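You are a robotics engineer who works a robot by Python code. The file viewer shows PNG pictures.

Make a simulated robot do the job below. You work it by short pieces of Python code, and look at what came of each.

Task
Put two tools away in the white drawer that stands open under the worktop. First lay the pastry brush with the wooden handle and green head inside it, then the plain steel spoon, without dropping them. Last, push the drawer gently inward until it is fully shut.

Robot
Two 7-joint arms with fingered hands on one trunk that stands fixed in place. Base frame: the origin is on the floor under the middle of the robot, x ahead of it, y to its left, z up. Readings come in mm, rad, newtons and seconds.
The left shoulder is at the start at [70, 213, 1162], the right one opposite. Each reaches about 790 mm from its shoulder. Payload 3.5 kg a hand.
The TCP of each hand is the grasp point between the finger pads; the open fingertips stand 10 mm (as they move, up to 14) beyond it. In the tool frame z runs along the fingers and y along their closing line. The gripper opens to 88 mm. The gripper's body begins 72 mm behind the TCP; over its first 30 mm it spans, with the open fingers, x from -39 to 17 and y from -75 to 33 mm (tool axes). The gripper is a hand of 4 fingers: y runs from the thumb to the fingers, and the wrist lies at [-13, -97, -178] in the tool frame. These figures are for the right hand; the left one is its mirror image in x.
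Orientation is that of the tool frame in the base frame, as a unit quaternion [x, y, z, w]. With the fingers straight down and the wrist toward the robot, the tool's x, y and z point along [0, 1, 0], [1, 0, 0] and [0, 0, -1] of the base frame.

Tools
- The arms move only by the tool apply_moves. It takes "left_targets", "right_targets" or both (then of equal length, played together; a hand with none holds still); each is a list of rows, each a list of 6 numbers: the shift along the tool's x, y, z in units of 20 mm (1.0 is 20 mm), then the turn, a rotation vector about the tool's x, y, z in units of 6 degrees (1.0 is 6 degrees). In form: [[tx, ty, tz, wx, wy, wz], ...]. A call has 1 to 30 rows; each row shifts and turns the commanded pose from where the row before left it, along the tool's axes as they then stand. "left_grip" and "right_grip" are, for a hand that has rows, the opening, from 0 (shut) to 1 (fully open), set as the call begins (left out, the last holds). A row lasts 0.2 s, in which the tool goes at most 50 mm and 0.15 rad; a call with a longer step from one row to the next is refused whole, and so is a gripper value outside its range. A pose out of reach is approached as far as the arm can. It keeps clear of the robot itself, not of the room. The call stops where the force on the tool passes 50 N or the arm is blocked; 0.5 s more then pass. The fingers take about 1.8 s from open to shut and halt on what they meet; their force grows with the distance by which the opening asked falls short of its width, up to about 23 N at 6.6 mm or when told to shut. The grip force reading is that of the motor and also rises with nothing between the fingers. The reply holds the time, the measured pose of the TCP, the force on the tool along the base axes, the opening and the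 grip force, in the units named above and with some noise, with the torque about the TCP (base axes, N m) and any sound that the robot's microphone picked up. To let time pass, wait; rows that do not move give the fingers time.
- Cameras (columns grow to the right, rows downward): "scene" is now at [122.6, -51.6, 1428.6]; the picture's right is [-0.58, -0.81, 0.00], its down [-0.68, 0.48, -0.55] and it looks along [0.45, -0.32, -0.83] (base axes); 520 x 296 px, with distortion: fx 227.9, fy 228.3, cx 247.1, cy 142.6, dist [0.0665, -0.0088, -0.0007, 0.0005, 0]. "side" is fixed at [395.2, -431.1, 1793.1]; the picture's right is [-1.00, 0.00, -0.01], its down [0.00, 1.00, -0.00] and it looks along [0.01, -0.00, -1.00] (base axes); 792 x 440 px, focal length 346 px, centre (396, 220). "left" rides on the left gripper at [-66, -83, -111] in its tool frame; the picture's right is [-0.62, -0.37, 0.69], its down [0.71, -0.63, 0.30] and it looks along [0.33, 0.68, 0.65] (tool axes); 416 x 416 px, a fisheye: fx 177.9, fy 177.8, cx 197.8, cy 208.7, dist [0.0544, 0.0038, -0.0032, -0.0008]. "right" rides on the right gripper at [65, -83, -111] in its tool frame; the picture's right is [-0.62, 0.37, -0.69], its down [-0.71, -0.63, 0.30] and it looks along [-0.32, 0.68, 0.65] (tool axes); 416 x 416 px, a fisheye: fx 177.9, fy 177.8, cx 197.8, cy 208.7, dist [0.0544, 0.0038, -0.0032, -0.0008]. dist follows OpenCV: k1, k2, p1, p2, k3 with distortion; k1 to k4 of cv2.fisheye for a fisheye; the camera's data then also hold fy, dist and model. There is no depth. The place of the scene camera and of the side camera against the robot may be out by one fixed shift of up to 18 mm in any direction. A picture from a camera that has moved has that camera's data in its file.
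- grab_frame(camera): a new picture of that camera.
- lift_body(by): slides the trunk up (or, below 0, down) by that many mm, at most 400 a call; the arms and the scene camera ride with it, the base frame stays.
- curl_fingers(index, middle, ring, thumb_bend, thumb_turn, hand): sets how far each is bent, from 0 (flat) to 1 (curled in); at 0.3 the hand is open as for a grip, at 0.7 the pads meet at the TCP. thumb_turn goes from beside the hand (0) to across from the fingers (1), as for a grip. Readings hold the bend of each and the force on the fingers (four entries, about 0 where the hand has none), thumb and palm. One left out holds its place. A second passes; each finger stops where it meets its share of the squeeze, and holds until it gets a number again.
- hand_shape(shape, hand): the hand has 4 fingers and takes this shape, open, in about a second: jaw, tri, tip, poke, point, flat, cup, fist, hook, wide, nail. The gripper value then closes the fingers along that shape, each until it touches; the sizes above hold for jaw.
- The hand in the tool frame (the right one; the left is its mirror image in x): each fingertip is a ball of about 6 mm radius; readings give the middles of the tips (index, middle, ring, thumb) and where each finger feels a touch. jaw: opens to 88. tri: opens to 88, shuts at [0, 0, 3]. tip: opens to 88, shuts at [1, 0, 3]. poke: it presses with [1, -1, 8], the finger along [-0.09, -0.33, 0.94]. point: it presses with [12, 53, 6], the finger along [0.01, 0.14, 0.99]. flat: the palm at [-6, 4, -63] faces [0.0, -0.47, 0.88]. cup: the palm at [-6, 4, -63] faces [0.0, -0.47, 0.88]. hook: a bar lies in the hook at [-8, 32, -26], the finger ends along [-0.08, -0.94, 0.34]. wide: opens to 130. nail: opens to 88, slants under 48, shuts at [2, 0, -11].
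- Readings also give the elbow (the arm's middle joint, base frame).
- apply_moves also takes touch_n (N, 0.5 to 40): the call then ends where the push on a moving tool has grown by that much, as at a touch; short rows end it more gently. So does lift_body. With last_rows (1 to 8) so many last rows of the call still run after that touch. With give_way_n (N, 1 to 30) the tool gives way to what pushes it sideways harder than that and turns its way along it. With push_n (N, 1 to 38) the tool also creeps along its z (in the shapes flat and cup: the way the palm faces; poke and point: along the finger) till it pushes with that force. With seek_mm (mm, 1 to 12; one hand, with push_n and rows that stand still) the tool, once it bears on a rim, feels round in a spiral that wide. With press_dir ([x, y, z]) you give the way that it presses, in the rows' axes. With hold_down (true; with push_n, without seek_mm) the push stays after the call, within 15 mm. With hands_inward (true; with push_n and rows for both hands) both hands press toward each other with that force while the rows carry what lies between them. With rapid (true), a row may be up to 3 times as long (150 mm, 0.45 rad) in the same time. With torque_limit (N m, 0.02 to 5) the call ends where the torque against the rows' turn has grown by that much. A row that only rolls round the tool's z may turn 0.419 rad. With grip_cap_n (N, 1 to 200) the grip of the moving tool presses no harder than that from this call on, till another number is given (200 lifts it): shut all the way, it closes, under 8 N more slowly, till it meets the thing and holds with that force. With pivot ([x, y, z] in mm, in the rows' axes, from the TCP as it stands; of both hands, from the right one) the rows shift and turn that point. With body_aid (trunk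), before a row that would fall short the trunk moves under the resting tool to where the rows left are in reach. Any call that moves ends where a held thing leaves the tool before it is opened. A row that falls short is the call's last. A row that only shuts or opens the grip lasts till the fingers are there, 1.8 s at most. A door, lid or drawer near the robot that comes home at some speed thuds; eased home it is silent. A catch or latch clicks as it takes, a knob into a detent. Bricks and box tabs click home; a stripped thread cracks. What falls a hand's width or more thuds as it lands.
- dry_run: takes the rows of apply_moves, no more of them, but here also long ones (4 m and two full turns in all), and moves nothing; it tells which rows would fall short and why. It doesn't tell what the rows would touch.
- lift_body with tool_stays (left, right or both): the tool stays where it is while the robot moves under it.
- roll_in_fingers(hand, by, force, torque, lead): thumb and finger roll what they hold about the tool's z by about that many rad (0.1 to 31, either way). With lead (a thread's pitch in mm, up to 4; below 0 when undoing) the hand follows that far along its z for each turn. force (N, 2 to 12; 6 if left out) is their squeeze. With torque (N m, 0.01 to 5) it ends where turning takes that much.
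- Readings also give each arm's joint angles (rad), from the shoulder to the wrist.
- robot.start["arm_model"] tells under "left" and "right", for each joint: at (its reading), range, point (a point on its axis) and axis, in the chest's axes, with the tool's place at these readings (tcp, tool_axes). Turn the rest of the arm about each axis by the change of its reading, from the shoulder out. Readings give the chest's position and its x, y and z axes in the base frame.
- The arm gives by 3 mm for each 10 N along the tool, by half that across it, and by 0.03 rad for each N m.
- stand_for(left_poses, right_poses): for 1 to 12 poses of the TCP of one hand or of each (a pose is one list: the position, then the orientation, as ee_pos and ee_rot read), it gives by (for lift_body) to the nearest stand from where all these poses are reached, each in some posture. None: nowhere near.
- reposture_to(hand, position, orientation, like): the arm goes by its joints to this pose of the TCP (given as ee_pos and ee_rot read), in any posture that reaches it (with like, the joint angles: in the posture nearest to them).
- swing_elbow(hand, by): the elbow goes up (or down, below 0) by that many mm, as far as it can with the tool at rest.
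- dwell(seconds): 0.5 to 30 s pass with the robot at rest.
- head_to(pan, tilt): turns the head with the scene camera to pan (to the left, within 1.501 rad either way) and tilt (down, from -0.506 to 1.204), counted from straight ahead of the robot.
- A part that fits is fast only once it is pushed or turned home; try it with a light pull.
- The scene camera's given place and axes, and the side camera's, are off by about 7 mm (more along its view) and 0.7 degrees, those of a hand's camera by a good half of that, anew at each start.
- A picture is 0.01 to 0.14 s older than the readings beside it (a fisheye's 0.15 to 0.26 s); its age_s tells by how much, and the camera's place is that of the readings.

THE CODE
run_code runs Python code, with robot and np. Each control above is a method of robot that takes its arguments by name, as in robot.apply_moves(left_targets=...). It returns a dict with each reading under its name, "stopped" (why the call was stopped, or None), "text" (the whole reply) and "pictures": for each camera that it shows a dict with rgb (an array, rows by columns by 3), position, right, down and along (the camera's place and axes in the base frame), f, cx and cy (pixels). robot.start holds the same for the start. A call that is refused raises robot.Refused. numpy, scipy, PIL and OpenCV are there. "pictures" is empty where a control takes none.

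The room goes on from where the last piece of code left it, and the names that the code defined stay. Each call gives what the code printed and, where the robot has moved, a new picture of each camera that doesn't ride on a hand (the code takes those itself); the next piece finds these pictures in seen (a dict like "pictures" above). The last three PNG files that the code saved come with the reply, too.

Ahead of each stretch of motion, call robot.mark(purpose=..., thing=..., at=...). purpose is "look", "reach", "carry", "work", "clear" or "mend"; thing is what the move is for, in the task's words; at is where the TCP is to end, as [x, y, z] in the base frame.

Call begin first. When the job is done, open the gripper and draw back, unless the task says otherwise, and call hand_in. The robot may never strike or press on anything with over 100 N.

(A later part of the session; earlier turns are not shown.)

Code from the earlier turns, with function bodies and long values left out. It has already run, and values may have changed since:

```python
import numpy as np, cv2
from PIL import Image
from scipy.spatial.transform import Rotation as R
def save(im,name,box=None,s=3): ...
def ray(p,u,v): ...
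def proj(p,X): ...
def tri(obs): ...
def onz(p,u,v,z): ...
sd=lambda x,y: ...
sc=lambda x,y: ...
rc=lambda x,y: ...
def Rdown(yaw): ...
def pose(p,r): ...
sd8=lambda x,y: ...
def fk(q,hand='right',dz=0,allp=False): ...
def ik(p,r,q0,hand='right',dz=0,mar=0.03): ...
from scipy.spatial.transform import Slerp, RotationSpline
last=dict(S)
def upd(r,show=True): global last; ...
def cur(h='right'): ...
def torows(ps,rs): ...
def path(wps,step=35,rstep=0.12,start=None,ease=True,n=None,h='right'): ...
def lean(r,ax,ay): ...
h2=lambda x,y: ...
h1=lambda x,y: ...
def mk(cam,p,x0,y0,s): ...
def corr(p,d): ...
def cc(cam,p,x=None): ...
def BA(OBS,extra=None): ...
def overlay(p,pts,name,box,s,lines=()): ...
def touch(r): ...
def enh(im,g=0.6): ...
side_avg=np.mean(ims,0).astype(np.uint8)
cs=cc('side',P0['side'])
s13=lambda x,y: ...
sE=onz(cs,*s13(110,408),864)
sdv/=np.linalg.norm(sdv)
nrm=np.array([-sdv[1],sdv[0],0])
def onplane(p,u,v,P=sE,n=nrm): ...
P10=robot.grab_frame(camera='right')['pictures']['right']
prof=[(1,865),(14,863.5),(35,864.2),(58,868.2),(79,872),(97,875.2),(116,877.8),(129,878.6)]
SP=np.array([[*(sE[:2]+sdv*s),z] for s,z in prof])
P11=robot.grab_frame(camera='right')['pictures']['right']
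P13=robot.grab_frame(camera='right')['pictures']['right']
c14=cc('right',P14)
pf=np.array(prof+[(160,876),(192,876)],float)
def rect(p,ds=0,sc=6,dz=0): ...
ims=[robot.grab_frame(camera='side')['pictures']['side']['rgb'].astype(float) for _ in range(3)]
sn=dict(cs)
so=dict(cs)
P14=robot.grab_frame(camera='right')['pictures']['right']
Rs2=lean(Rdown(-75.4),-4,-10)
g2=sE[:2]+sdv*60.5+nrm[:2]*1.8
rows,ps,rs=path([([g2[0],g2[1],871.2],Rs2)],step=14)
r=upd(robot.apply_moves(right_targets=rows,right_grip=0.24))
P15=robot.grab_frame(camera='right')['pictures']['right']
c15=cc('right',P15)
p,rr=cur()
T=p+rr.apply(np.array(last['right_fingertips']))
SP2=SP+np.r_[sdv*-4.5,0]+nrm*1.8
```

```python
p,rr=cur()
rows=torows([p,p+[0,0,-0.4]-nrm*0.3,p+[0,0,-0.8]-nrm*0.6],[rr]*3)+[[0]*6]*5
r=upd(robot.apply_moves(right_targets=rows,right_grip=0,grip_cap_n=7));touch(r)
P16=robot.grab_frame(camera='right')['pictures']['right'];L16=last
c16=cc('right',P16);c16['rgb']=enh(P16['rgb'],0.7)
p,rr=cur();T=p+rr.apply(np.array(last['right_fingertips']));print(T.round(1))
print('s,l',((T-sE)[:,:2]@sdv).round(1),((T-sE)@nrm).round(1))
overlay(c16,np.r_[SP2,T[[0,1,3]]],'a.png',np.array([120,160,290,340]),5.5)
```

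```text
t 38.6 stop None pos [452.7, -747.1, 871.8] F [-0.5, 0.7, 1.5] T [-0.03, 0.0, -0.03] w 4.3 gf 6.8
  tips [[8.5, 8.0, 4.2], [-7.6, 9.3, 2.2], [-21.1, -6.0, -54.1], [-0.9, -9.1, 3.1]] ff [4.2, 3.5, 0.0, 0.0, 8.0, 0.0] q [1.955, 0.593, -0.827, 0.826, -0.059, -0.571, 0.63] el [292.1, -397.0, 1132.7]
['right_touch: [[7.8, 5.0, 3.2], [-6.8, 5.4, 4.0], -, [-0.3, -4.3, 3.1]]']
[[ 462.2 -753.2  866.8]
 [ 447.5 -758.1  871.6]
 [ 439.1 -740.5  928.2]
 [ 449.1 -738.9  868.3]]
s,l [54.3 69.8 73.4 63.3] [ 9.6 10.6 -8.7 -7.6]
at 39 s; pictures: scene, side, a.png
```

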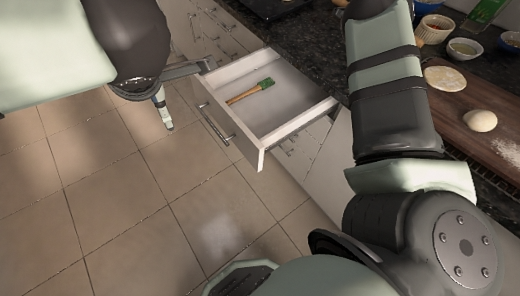

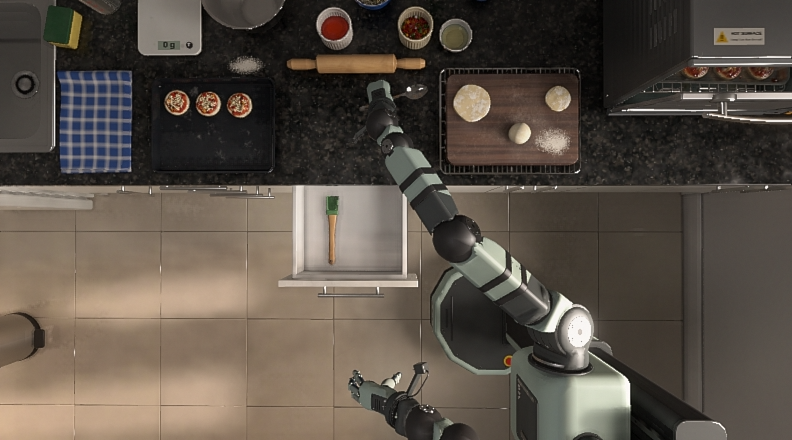

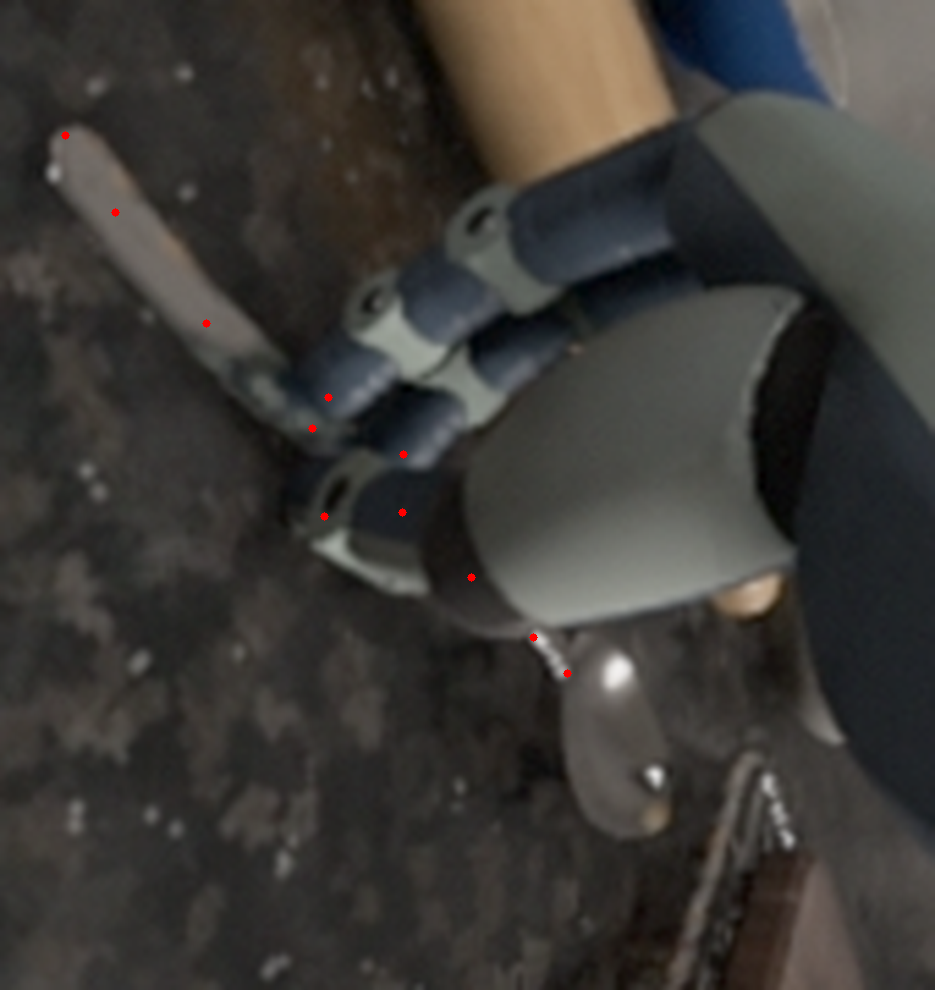

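```python
robot.mark(purpose='carry',thing='steel spoon',at=[525,-365,738])
p,rr=cur();Rs_hold=rr;ps_hold=p.copy()
ps=[p+[0,0,z] for z in (0,3,8,15,22,28)]
r=upd(robot.apply_moves(right_targets=torows(ps,[rr]*len(ps))));touch(r)
P17=robot.grab_frame(camera='right')['pictures']['right'];L17=last
c17=cc('right',P17);c17['rgb']=enh(P17['rgb'],0.7)
p,rr=cur();T=p+rr.apply(np.array(last['right_fingertips']));print(T.round(1))
overlay(c17,np.r_[SP2+p-ps_hold,T[[0,1,3]]],'a.png',np.array([120,160,290,340]),5.5)
```

```text
t 39.9 stop stopped in row 5 (right hand): the held thing left the tool; the commanded pose is now the measured one pos [454.3, -747.7, 885.2] F [0.4, 0.1, 0.0] T [-0.03, 0.01, 0.01] w 0.3 gf 7.1
  tips [[8.5, 4.5, 2.8], [-7.0, 3.8, 3.3], [-21.7, -5.2, -47.3], [0.6, -5.1, 1.8]] ff [0.1, 0.1, 0.1, 0.1, 0.0, 0.0] q [1.988, 0.586, -0.843, 0.831, -0.059, -0.59, 0.614] el [293.1, -395.0, 1140.2]
[]
[[ 463.2 -750.3  881.3]
 [ 448.1 -753.4  883.4]
 [ 439.3 -742.8  935. ]
 [ 453.3 -742.8  883. ]]
at 40 s; pictures: scene, side, a.png
```

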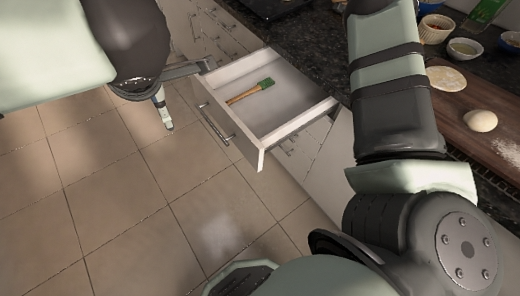

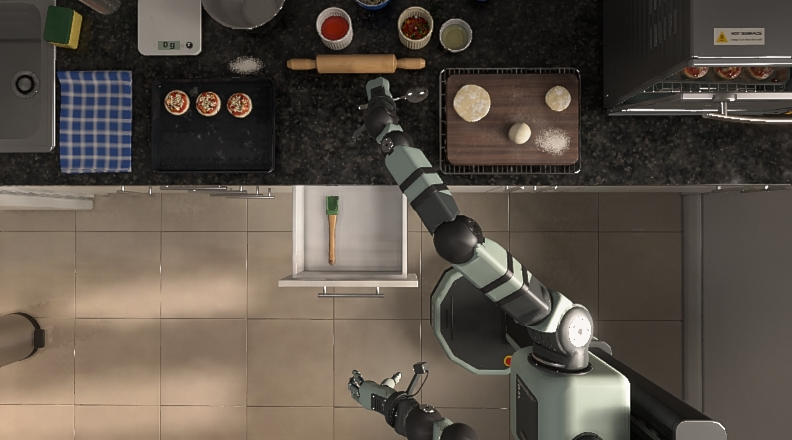

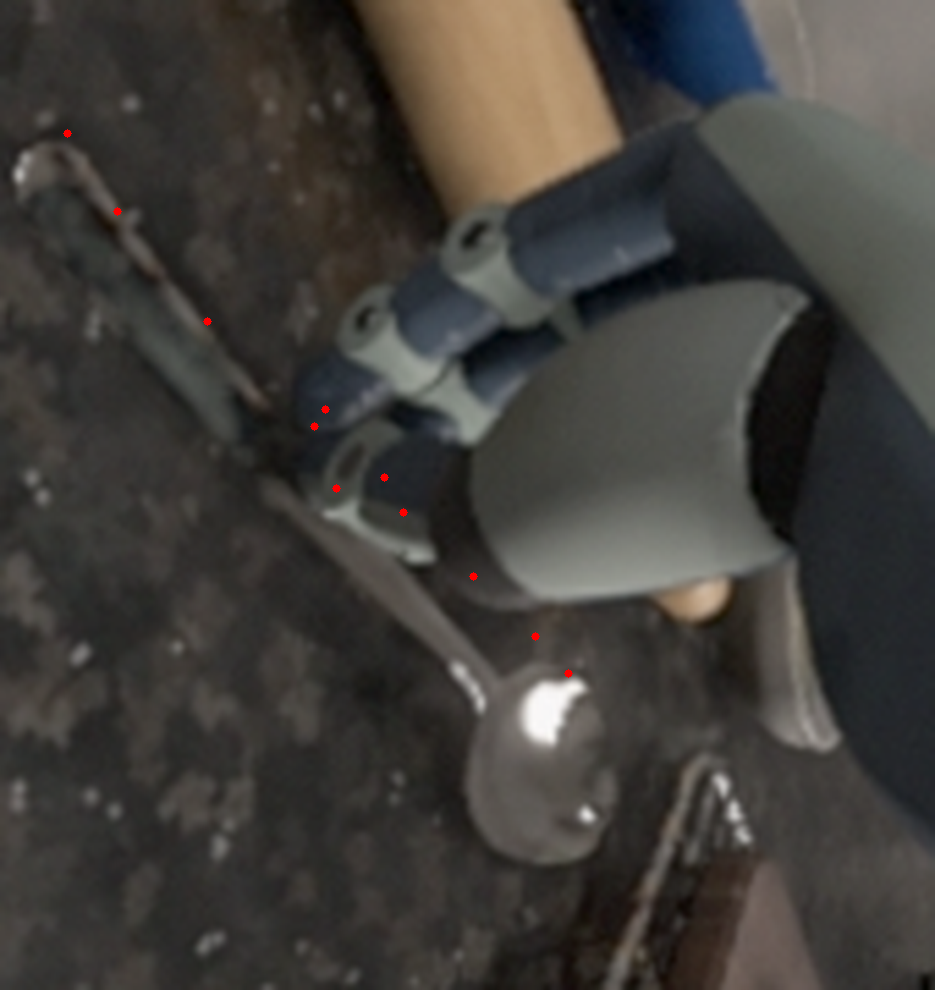

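```python
P18=robot.grab_frame(camera='right')['pictures']['right']
ims=[robot.grab_frame(camera='side')['pictures']['side']['rgb'].astype(float) for _ in range(3)]
sn=dict(cs);sn['rgb']=np.mean(ims,0).astype(np.uint8)
def rect(p,ds=0,sc=5,dz=0,smax=200):
    s=np.arange(-15,smax,1/sc);l=np.arange(-30,30,1/sc)
    SS,LL=np.meshgrid(s,l)
    X=np.stack([sE[0]+sdv[0]*SS+nrm[0]*LL,sE[1]+sdv[1]*SS+nrm[1]*LL,np.interp(SS-ds,pf[:,0],pf[:,1])+dz],-1)
    U=proj(p,X.reshape(-1,3)).reshape(*SS.shape,2).astype(np.float32)
    im=cv2.remap(enh(p['rgb'],0.6),U[...,0],U[...,1],cv2.INTER_CUBIC)
    for k in range(0,smax,10):
        cv2.line(im,((k+15)*sc,0),((k+15)*sc,12),(255,255,0),1);cv2.putText(im,str(k),((k+15)*sc-10,26),0,.4,(255,255,0));cv2.circle(im,((k+15)*sc,30*sc),2,(255,0,0),-1)
    return im
Image.fromarray(np.vstack([rect(cc('right',P18),-5),rect(sn,-5),rect(so)])).save('a.png')
print('handle end in first try',tri([(cs,345+162/10-.5,65+475/10-.5),(cc('right',P13),70+96/4.5-.5,110+118/4.5-.5)]))
```

```text
handle end in first try (array([ 507. , -712. ,  893.4]), [0.2, 0.2])
at 40 s; pictures: a.png
```

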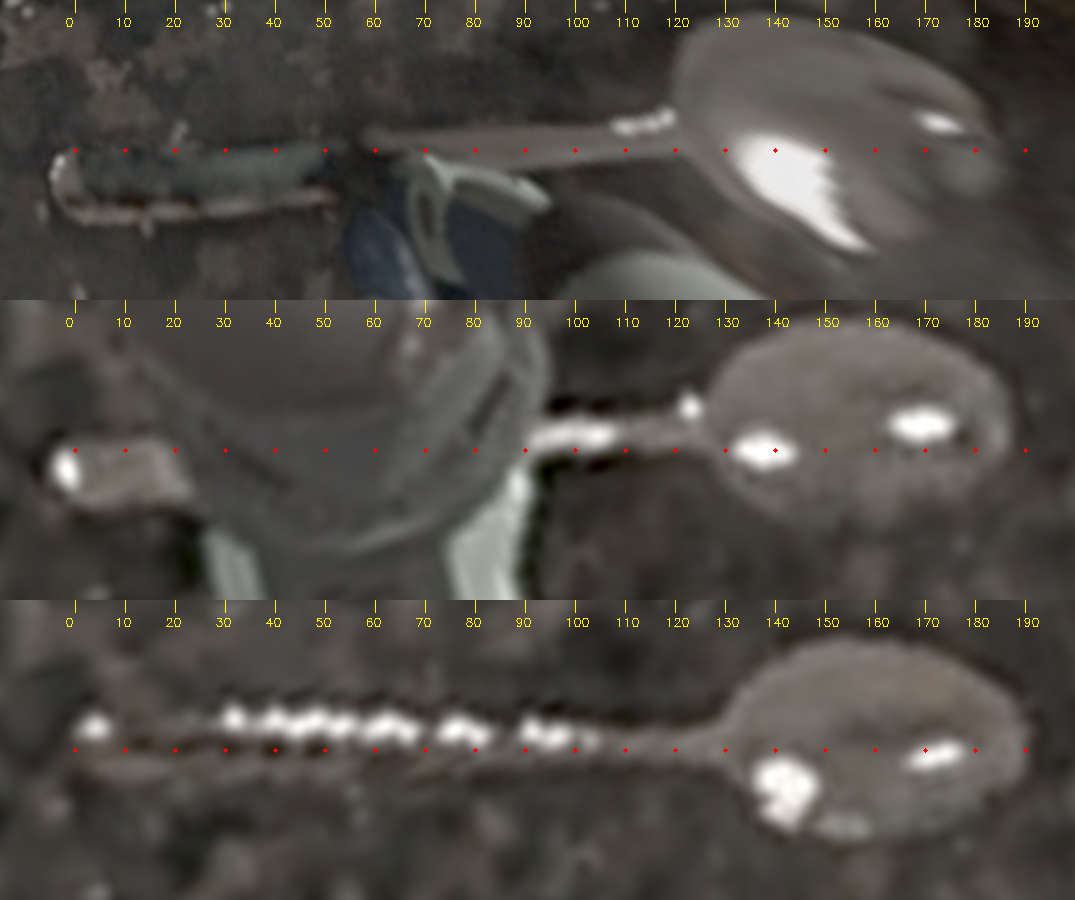

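```python
A_=sE[:2]+sdv*-4+nrm[:2]*6.5;B_=sE[:2]+sdv*122+nrm[:2]*-4.2
sE_old,sdv_old,nrm_old=sE.copy(),sdv.copy(),nrm.copy()
sE=np.r_[A_,864.];sdv=(B_-A_)/np.linalg.norm(B_-A_);nrm=np.array([-sdv[1],sdv[0],0])
ang=np.degrees(np.arctan2(-sdv[1],-sdv[0]));print(ang)
Rs3=lean(Rdown(-90+ang),0,-4)
g3=sE[:2]+sdv*113
robot.mark(purpose='mend',thing='steel spoon',at=[float(g3[0]),float(g3[1]),868.0])
p,rr=cur()
rows,ps,rs=path([(p+[-8,-1,12],Slerp([0,1],R.concatenate([rr,Rs3]))(0.3)),([g3[0],g3[1]+2,905],Rs3)],step=18)
print(g3,len(rows),robot.dry_run(right_targets=rows)['text'])
r=upd(robot.apply_moves(right_targets=rows,right_grip=0.7))
r=upd(robot.hand_shape(shape='nail',hand='right'))
P19=robot.grab_frame(camera='right')['pictures']['right'];L19=last
Image.fromarray(rect(cc('right',P19),0)).save('a.png')
save(P19['rgb'],'b.png',None,2)
```

```text
10.11791982636342
[ 406.50079592 -754.9971974 ] 6 every row is in reach
right fingertips at the last pose, as now bent (base frame): [[414.0, -755.0, 902.0], [400.0, -758.0, 903.0], [387.0, -750.0, 954.0], [405.0, -748.0, 904.0]]
t 41.9 stop None pos [405.0, -751.3, 905.2] F [-0.3, 0.4, -0.3] T [0.0, 0.02, -0.01] w 61.7 gf 0.0
  tips [[7.3, 36.2, 2.9], [-6.6, 37.6, 2.8], [-21.7, -5.2, -47.3], [0.4, -37.1, 3.5]] ff [0.0, 0.1, 0.1, 0.1, 0.1, 0.0] q [2.204, 0.621, -0.909, 1.018, -0.093, -0.546, 0.581] el [260.1, -400.4, 1183.5]
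t 42.8 stop None pos [405.1, -751.3, 905.2] F [0.5, 0.2, -0.9] T [0.01, -0.02, -0.02] w 87.3 gf 0.0
  tips [[1.0, 48.9, 2.2], [-8.2, -2.6, -35.8], [-21.7, -5.2, -47.3], [-0.1, -49.8, 2.2]] ff [0.0, 0.1, 0.0, 0.1, 0.1, 0.0] q [2.204, 0.621, -0.909, 1.018, -0.091, -0.546, 0.581] el [260.1, -400.4, 1183.5]
at 43 s; pictures: scene, side, a.png, b.png
```

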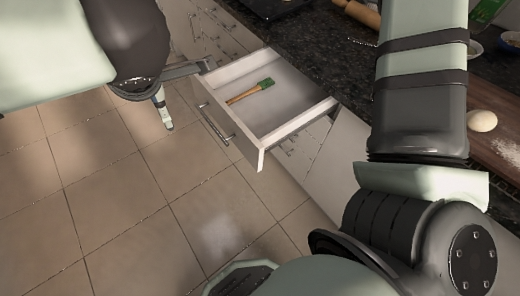

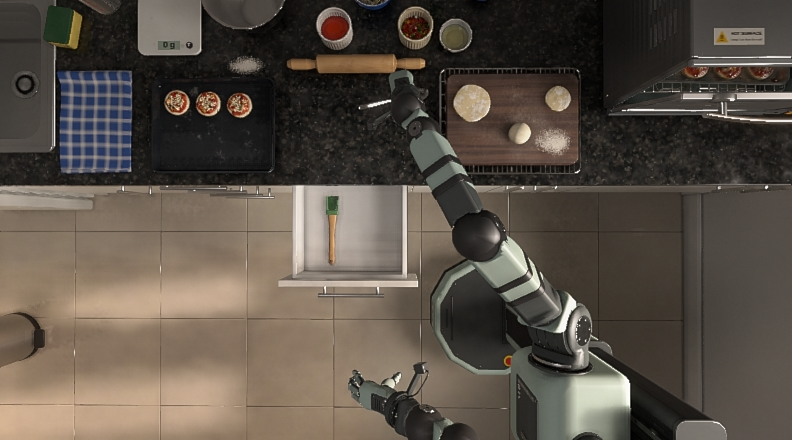

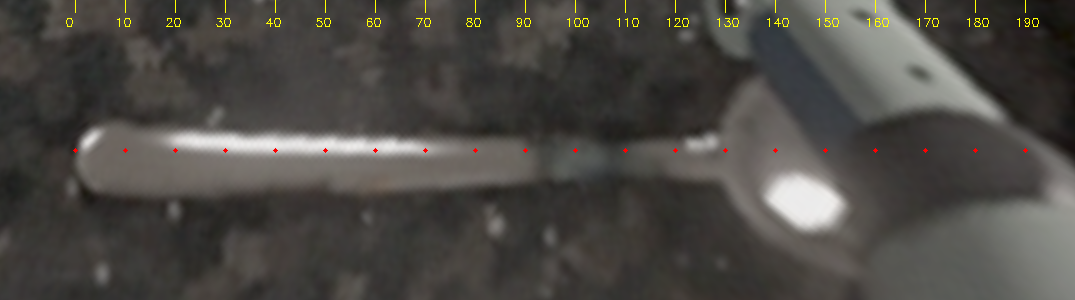

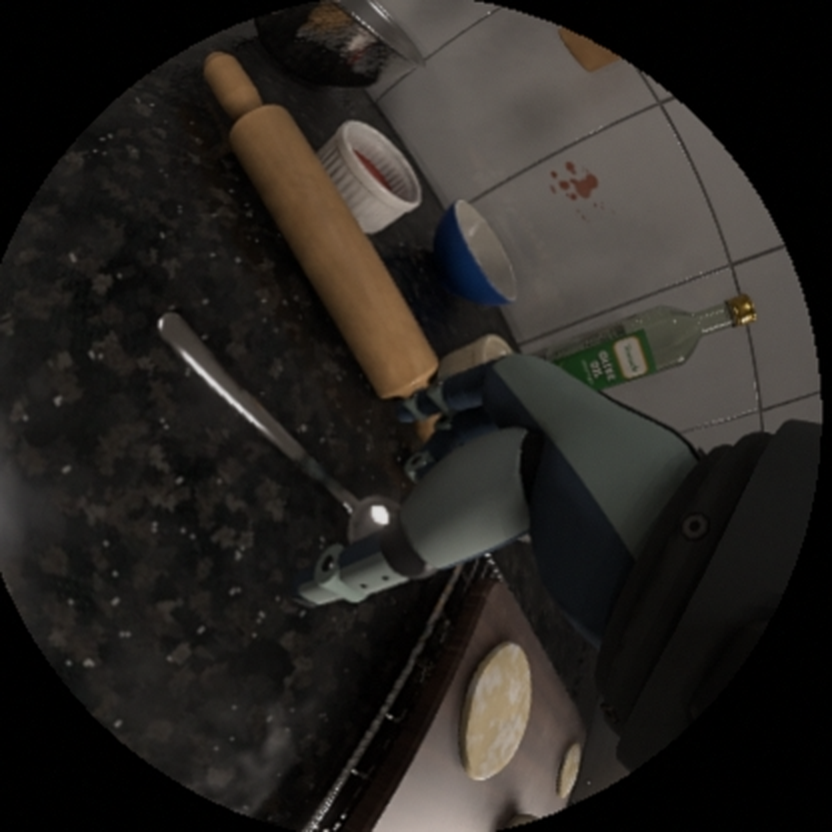

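```python
sE=sE+nrm*2.0
pf[:,1]-=1.3
g3=sE[:2]+sdv*112
tipmid=np.array([1.6,-1.0,-10.8])
tc=np.r_[g3,878.8]-Rs3.apply(tipmid)
print(tc)
p,rr=cur()
fr=[0,0.03,0.1,0.2,0.33,0.48,0.63,0.77,0.89,0.97,1]
ps=[p+(tc-p)*np.array([min(1,f*1.5),min(1,f*1.5),f]) for f in fr]
sl=Slerp([0,1],R.concatenate([rr,Rs3]))
r=upd(robot.apply_moves(right_targets=torows(ps,[sl(f) for f in fr]),right_grip=0.19));touch(r)
def look(name='a.png',box=(140,180,270,310),s=7.5):
    P=robot.grab_frame(camera='right')['pictures']['right']
    c=cc('right',P);c['rgb']=enh(P['rgb'],0.6)
    p,rr=cur();T=p+rr.apply(np.array(last['right_fingertips']))[[0,3]];print(T.round(1))
    print('s,l',((T-sE)[:,:2]@sdv).round(1),((T-sE)@nrm).round(1))
    SPn=np.array([[*(sE[:2]+sdv*s_),np.interp(s_,pf[:,0],pf[:,1])] for s_ in (0,20,40,60,80,100,112,125)])
    overlay(c,np.r_[SPn,T],name,np.array(box),s)
    return P
P20=look()
Image.fromarray(rect(cc('right',P20),0)).save('b.png')
```

```text
[ 405.69933402 -758.18761032  868.13791862]
t 45.3 stop None pos [406.6, -760.6, 869.4] F [0.4, -0.1, -0.4] T [0.01, -0.03, 0.0] w 18.6 gf 0.1
  tips [[1.8, 13.2, -10.3], [-8.1, -2.9, -39.8], [-21.7, -5.2, -47.3], [1.6, -17.6, -11.3]] ff [0.1, 0.0, 0.0, 0.0, 0.1, 0.0] q [2.107, 0.675, -0.845, 0.958, -0.084, -0.511, 0.6] el [263.0, -414.9, 1157.3]
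[]
[[ 411.4 -773.1  879.6]
 [ 405.8 -742.9  880.6]]
s,l [111.4 111.6] [ 16.7 -14.1]
at 45 s; pictures: scene, side, a.png, b.png
```

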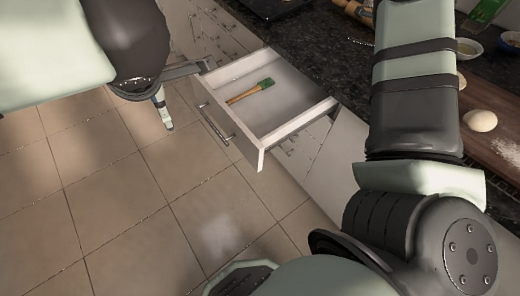

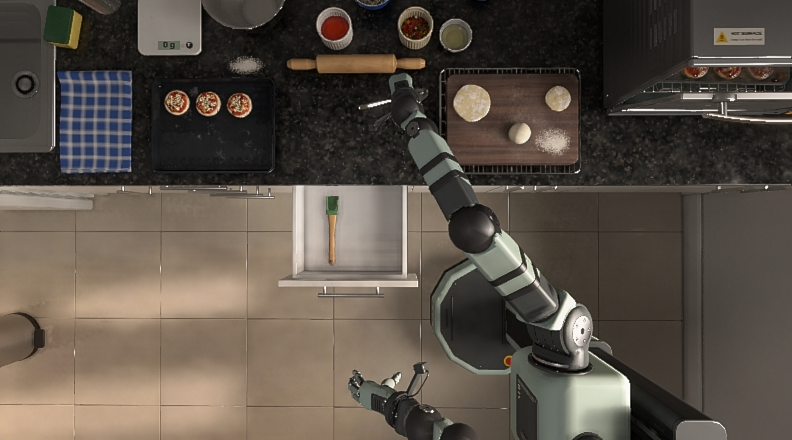

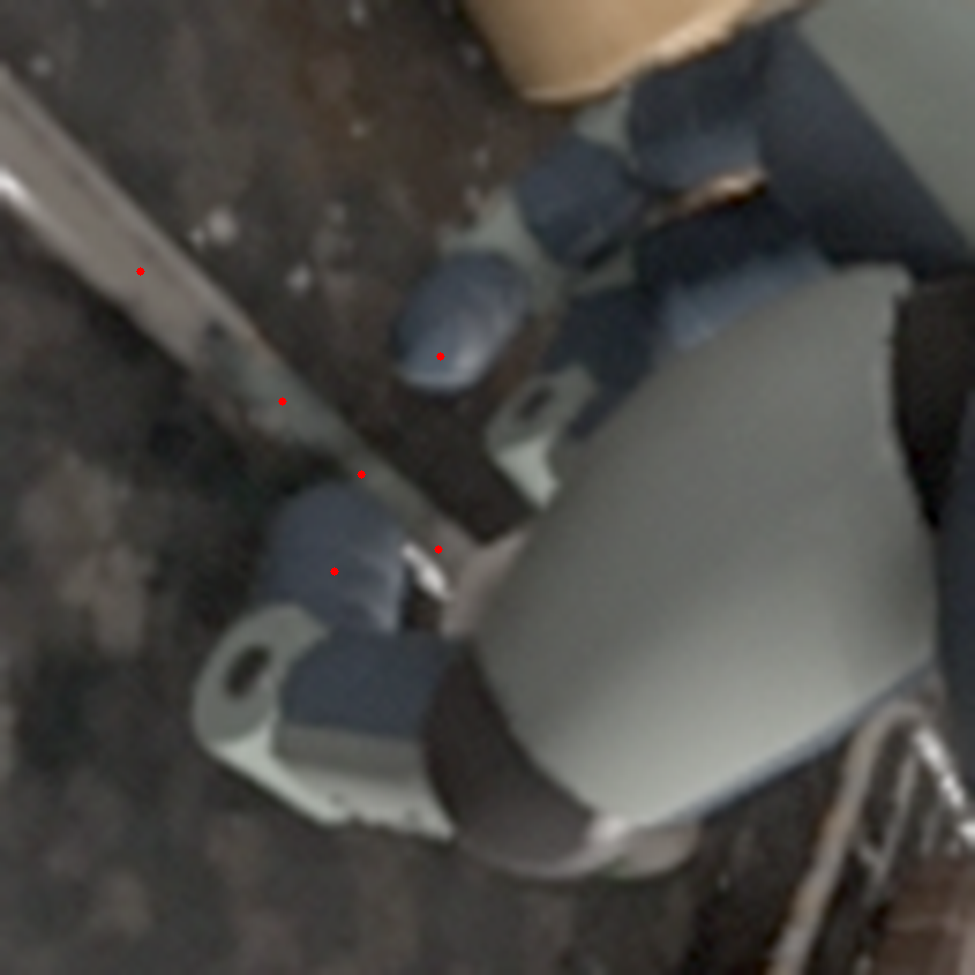

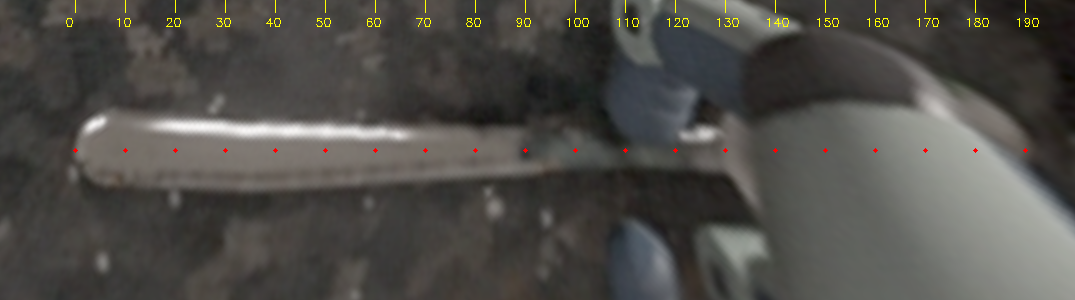

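```python
p,rr=cur()
d=np.array([0,0,-1.8])-nrm*1.1
r=upd(robot.apply_moves(right_targets=torows([p,p+d],[rr,rr])));touch(r)
r=upd(robot.apply_moves(right_targets=[[0]*6]*6,right_grip=0,grip_cap_n=5));touch(r)
P21=look(box=(110,150,290,330),s=5.5)
```

```text
t 45.9 stop None pos [406.4, -758.1, 866.0] F [0.3, 0.6, -0.4] T [-0.02, 0.02, 0.02] w 18.0 gf 0.2
  tips [[1.7, 15.2, -10.9], [-8.1, -2.9, -39.8], [-21.1, -5.7, -46.4], [2.3, -15.0, -12.0]] ff [0.0, 0.0, 0.0, 0.0, 0.1, 0.0] q [2.108, 0.67, -0.845, 0.974, -0.082, -0.499, 0.6] el [269.3, -410.7, 1158.3]
[]
t 48.5 stop None pos [405.8, -756.7, 866.9] F [0.4, -0.3, 2.7] T [0.01, 0.0, 0.0] w 1.2 gf 4.6
  tips [[4.3, 2.9, -10.8], [-6.6, -2.1, -47.4], [-21.6, -3.8, -52.9], [2.5, -8.8, -12.1]] ff [4.7, 0.1, 0.1, 0.0, 4.3, 0.0] q [2.108, 0.67, -0.845, 0.972, -0.082, -0.503, 0.6] el [269.3, -410.7, 1158.3]
['right_touch: [[3.6, 0.4, -9.0], -, -, [2.3, -6.0, -6.6]]']
[[ 411.2 -758.6  877.4]
 [ 407.5 -747.4  878.8]]
s,l [109.  110.7] [ 2.4 -9.3]
at 49 s; pictures: scene, side, a.png
```

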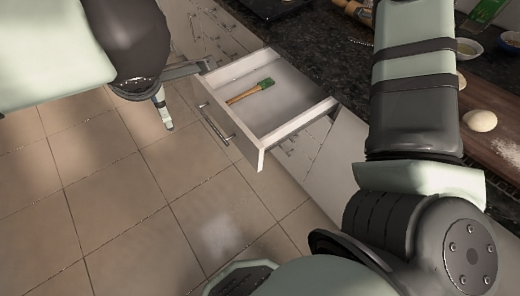

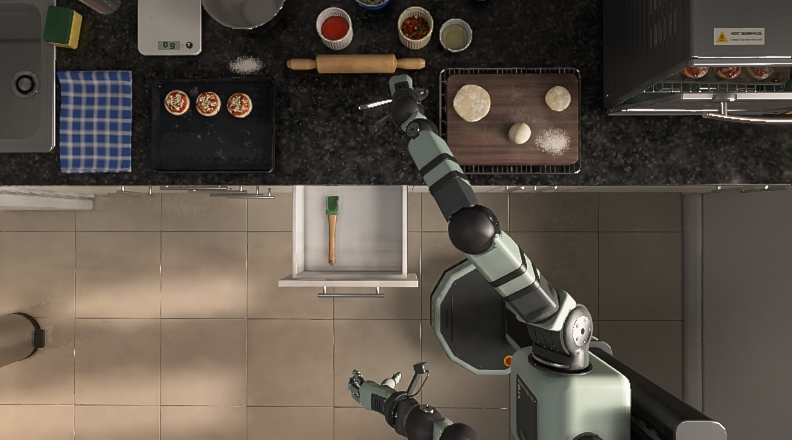

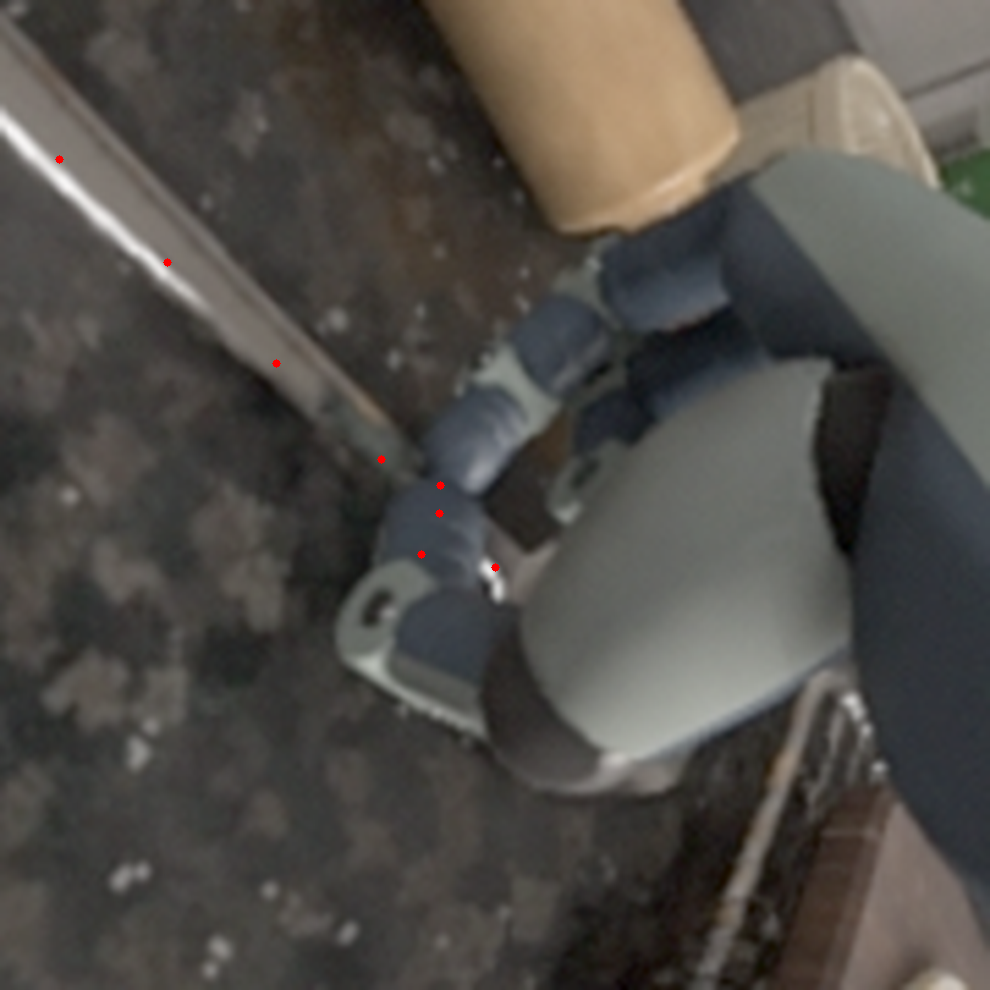

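```python
robot.mark(purpose='carry',thing='steel spoon',at=[525,-415,735])
p,rr=cur();Rs_hold=rr;ps_hold=p.copy()
ps=[p+[0,0,z] for z in (0,2,4,7,11,15)]
r=upd(robot.apply_moves(right_targets=torows(ps,[rr]*len(ps))));touch(r)
P22=look(box=(70,110,290,330),s=4.5)
```

```text
t 49.9 stop None pos [407.0, -756.6, 883.3] F [-0.6, -0.2, -0.4] T [0.03, -0.01, 0.02] w 0.9 gf 5.0
  tips [[4.3, 2.9, -10.8], [-6.6, -2.1, -47.4], [-21.3, -3.3, -54.7], [2.5, -8.8, -12.1]] ff [4.3, 0.1, 0.1, 0.0, 4.6, 0.1] q [2.145, 0.658, -0.867, 0.979, -0.082, -0.525, 0.588] el [267.4, -411.9, 1165.4]
['right_touch: [[3.1, 0.2, -8.1], -, -, [1.4, -4.7, -6.6]]']
[[ 412.5 -758.5  893.8]
 [ 408.7 -747.3  895.2]]
s,l [107.8 109.5] [ 2.5 -9.2]
at 50 s; pictures: scene, side, a.png
```

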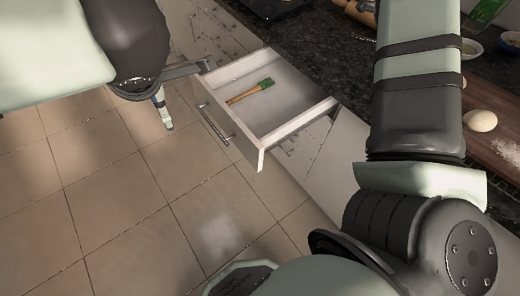

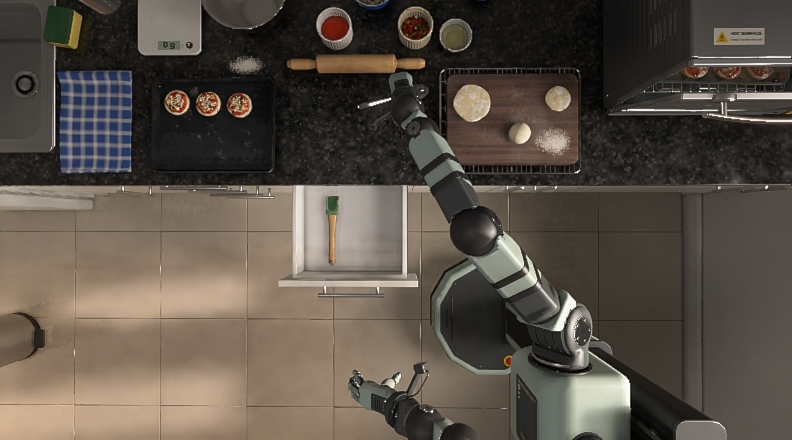

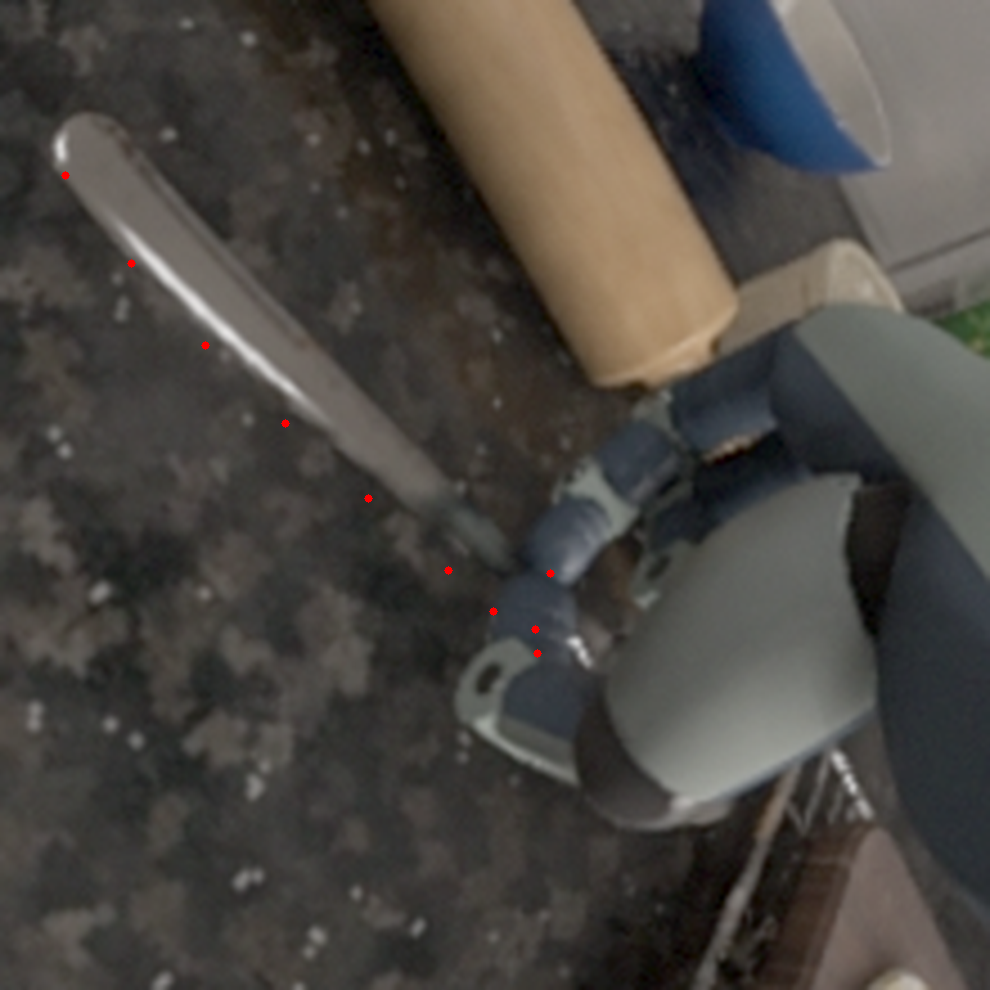

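```python
p,rr=cur()
Rsp=R.from_euler('z',78,degrees=True)*Rs_hold
sl=Slerp([0,1],R.concatenate([rr,Rsp]))
robot.mark(purpose='carry',thing='steel spoon',at=[530,-418,735])
rows,ps,rs=path([([425,-705,893],sl(0.12)),([485,-560,896],sl(0.65)),([526,-435,888],sl(1.0)),([530,-418,850],Rsp),([530,-418,750],Rsp)],step=24,rstep=0.09)
bowl=Rs_hold.inv().apply(np.r_[sdv*82,0]);hend=Rs_hold.inv().apply(np.r_[-sdv*110,0])
for a,b in zip(ps,rs): print(a.round(),(a+b.apply(bowl)).round(),(a+b.apply(hend)).round())
print(len(rows),robot.dry_run(right_targets=rows)['text'])
print(np.abs(P21['rgb'][130:260,70:200].astype(int)-P22['rgb'][130:260,70:200]).mean())
Image.fromarray(np.hstack([enh(P21['rgb'][120:300,70:250]),enh(P22['rgb'][120:300,70:250])])).resize((1080,540),Image.LANCZOS).save('a.png')
```

```text
[ 407. -757.  883.] [ 326. -771.  883.] [ 515. -737.  883.]
[ 410. -749.  885.] [ 329. -765.  885.] [ 517. -728.  885.]
[ 415. -733.  889.] [ 335. -753.  889.] [ 522. -707.  888.]
[ 422. -712.  892.] [ 344. -737.  893.] [ 527. -678.  892.]
[ 430. -691.  894.] [ 355. -722.  894.] [ 532. -648.  893.]
[ 438. -672.  894.] [ 366. -710.  894.] [ 536. -621.  894.]
[ 445. -655.  895.] [ 376. -699.  895.] [ 538. -595.  895.]
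[ 452. -639.  895.] [ 387. -689.  895.] [ 540. -572.  895.]
[ 459. -623.  895.] [ 399. -678.  896.] [ 540. -549.  895.]
[ 466. -607.  896.] [ 411. -668.  896.] [ 540. -526.  896.]
[ 473. -591.  896.] [ 423. -656.  896.] [ 540. -504.  896.]
[ 480. -574.  896.] [ 435. -643.  896.] [ 539. -481.  896.]
[ 487. -555.  896.] [ 449. -627.  896.] [ 538. -457.  896.]
[ 494. -535.  896.] [ 462. -611.  896.] [ 537. -434.  896.]
[ 500. -516.  895.] [ 475. -594.  895.] [ 534. -412.  895.]
[ 507. -496.  894.] [ 489. -576.  894.] [ 532. -389.  894.]
[ 514. -475.  893.] [ 502. -556.  893.] [ 530. -366.  893.]
[ 521. -453.  891.] [ 515. -535.  891.] [ 528. -344.  891.]
[ 527. -432.  886.] [ 524. -514.  886.] [ 530. -322.  886.]
[ 529. -421.  867.] [ 527. -503.  867.] [ 533. -311.  867.]
[ 530. -418.  844.] [ 527. -500.  844.] [ 534. -308.  844.]
[ 530. -418.  821.] [ 527. -500.  821.] [ 534. -308.  821.]
[ 530. -418.  798.] [ 527. -500.  798.] [ 534. -308.  798.]
[ 530. -418.  775.] [ 527. -500.  775.] [ 534. -308.  775.]
[ 530. -418.  758.] [ 527. -500.  758.] [ 534. -308.  758.]
[ 530. -418.  750.] [ 527. -500.  750.] [ 534. -308.  750.]
25 every row is in reach
right fingertips at the last pose, as now bent (base frame): [[535.0, -416.0, 759.0], [528.0, -424.0, 797.0], [526.0, -438.0, 804.0], [522.0, -417.0, 760.0]]
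12.384339250493097
at 50 s; pictures: scene, side, a.png
```

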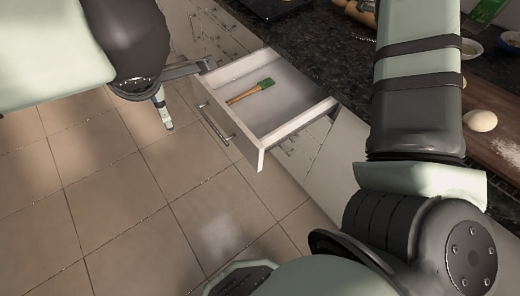

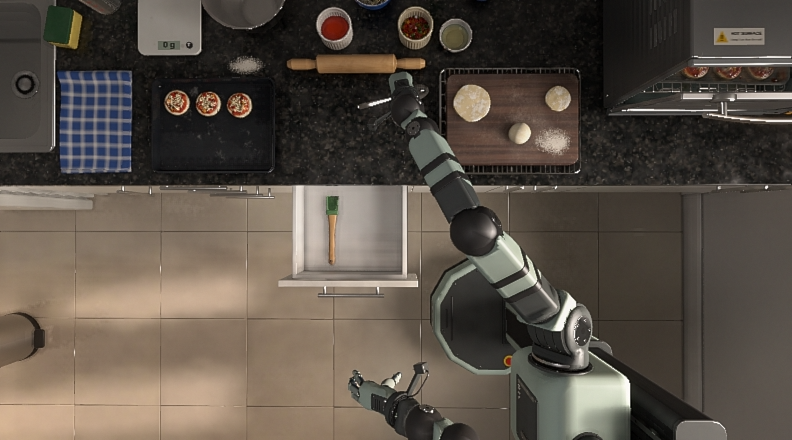

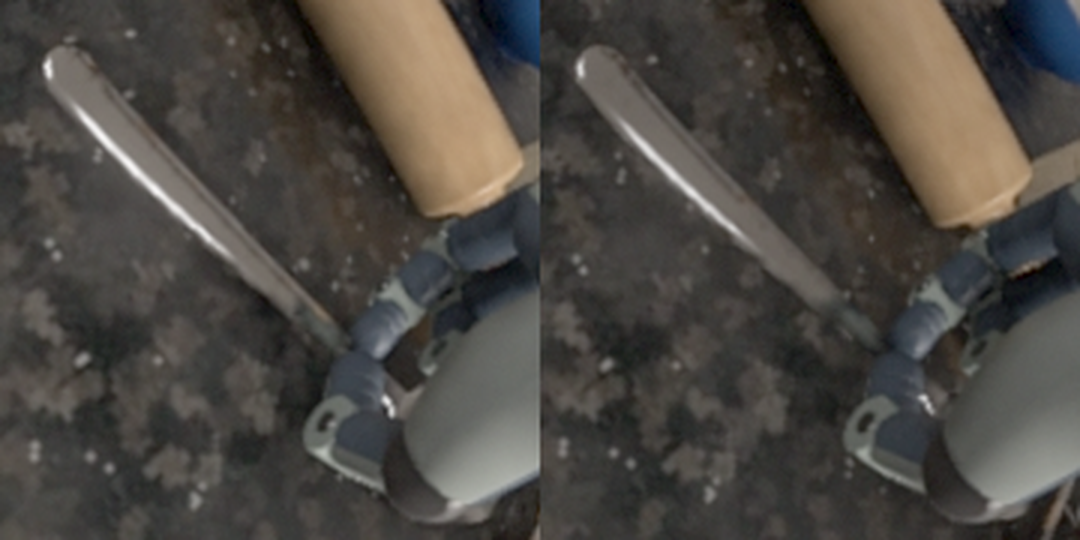

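```python
rows,ps,rs=path([([425,-705,891],sl(0.14)),([470,-598,893],sl(0.55))],step=24,rstep=0.09)
r=upd(robot.apply_moves(right_targets=rows));touch(r)
P23=robot.grab_frame(camera='right')['pictures']['right']
Image.fromarray(np.hstack([enh(P22['rgb'][120:330,70:280]),enh(P23['rgb'][120:330,70:280])])).resize((1260,630),Image.LANCZOS).save('a.png')
```

```text
t 52.6 stop None pos [471.0, -600.5, 891.7] F [-0.3, 0.1, -1.1] T [-0.01, -0.04, 0.0] w 0.4 gf 5.1
  tips [[3.0, 4.3, -10.7], [-6.6, -2.1, -47.4], [-21.3, -3.3, -54.7], [2.4, -7.6, -12.1]] ff [5.3, 0.1, 0.1, 0.0, 4.7, 0.0] q [2.342, 0.335, -0.916, 1.552, -0.436, -0.105, 0.108] el [274.4, -332.0, 1242.2]
['right_touch: [[2.4, 1.1, -7.3], -, -, [0.6, -4.5, -5.2]]']
at 53 s; pictures: scene, side, a.png
```

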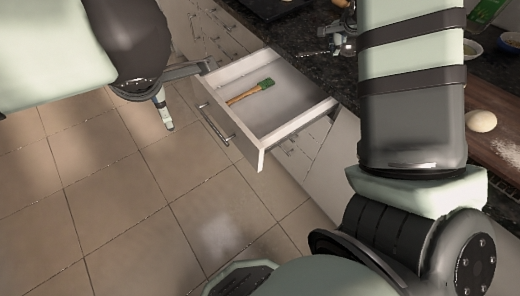

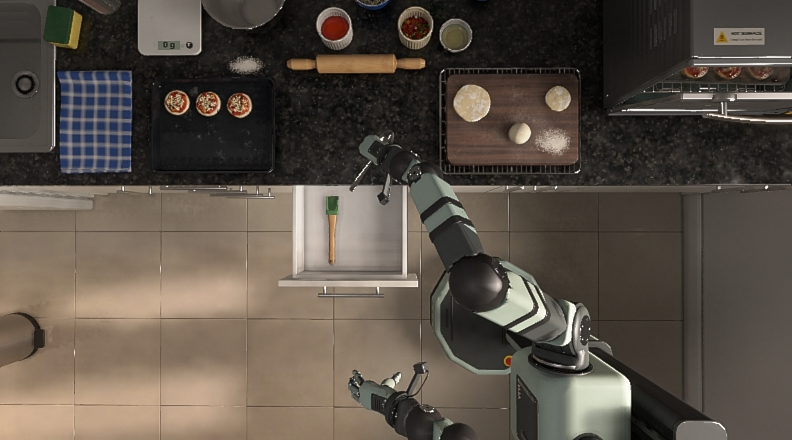

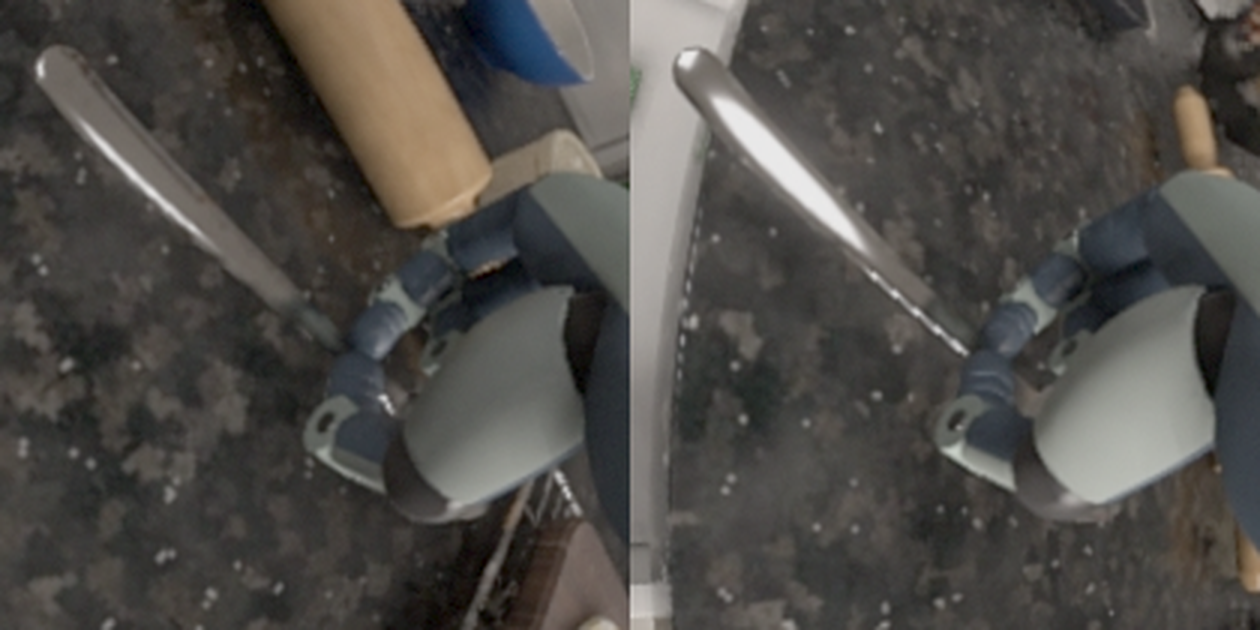

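```python
for i in range(3):
    r=robot.dwell(seconds=0.5);last=r
    print(r['clock'],r['right_grip_width'],r['right_gripper_force'],r['right_finger forces'],r['right_fingertips'][0],r['right_fingertips'][3]);touch(r)
P24=robot.grab_frame(camera='right')['pictures']['right']
a=enh(P23['rgb'][120:300,70:250]);b=enh(P24['rgb'][120:300,70:250])
df=np.clip(128+3*(a.astype(int)-b),0,255).astype(np.uint8)
Image.fromarray(np.hstack([a,b,df])).resize((1620,540),Image.LANCZOS).save('a.png')
Image.fromarray(np.hstack([enh(P[ 'rgb'][205:265,150:210]) for P in (P21,P22,P23,P24)])).resize((1680,420),Image.LANCZOS).save('b.png')
```

```text
53.1 0.4 5.1 [5.2, 0.0, 0.0, 0.1, 4.5, 0.0] [3.0, 4.3, -10.7] [2.4, -7.6, -12.1]
['right_touch: [[2.6, 1.4, -6.8], -, -, [0.7, -3.9, -6.4]]']
53.6 0.4 4.7 [5.3, 0.0, 0.0, 0.1, 4.6, 0.0] [3.0, 4.3, -10.7] [2.4, -7.6, -12.1]
['right_touch: [[2.0, 0.3, -6.5], -, -, [0.9, -3.9, -5.8]]']
54.1 0.4 4.8 [5.3, 0.0, 0.1, 0.0, 4.5, 0.0] [3.0, 4.3, -10.7] [2.4, -7.6, -12.1]
['right_touch: [[2.2, 0.3, -7.3], -, -, [1.2, -4.3, -5.8]]']
at 54 s; pictures: scene, side, a.png, b.png
```

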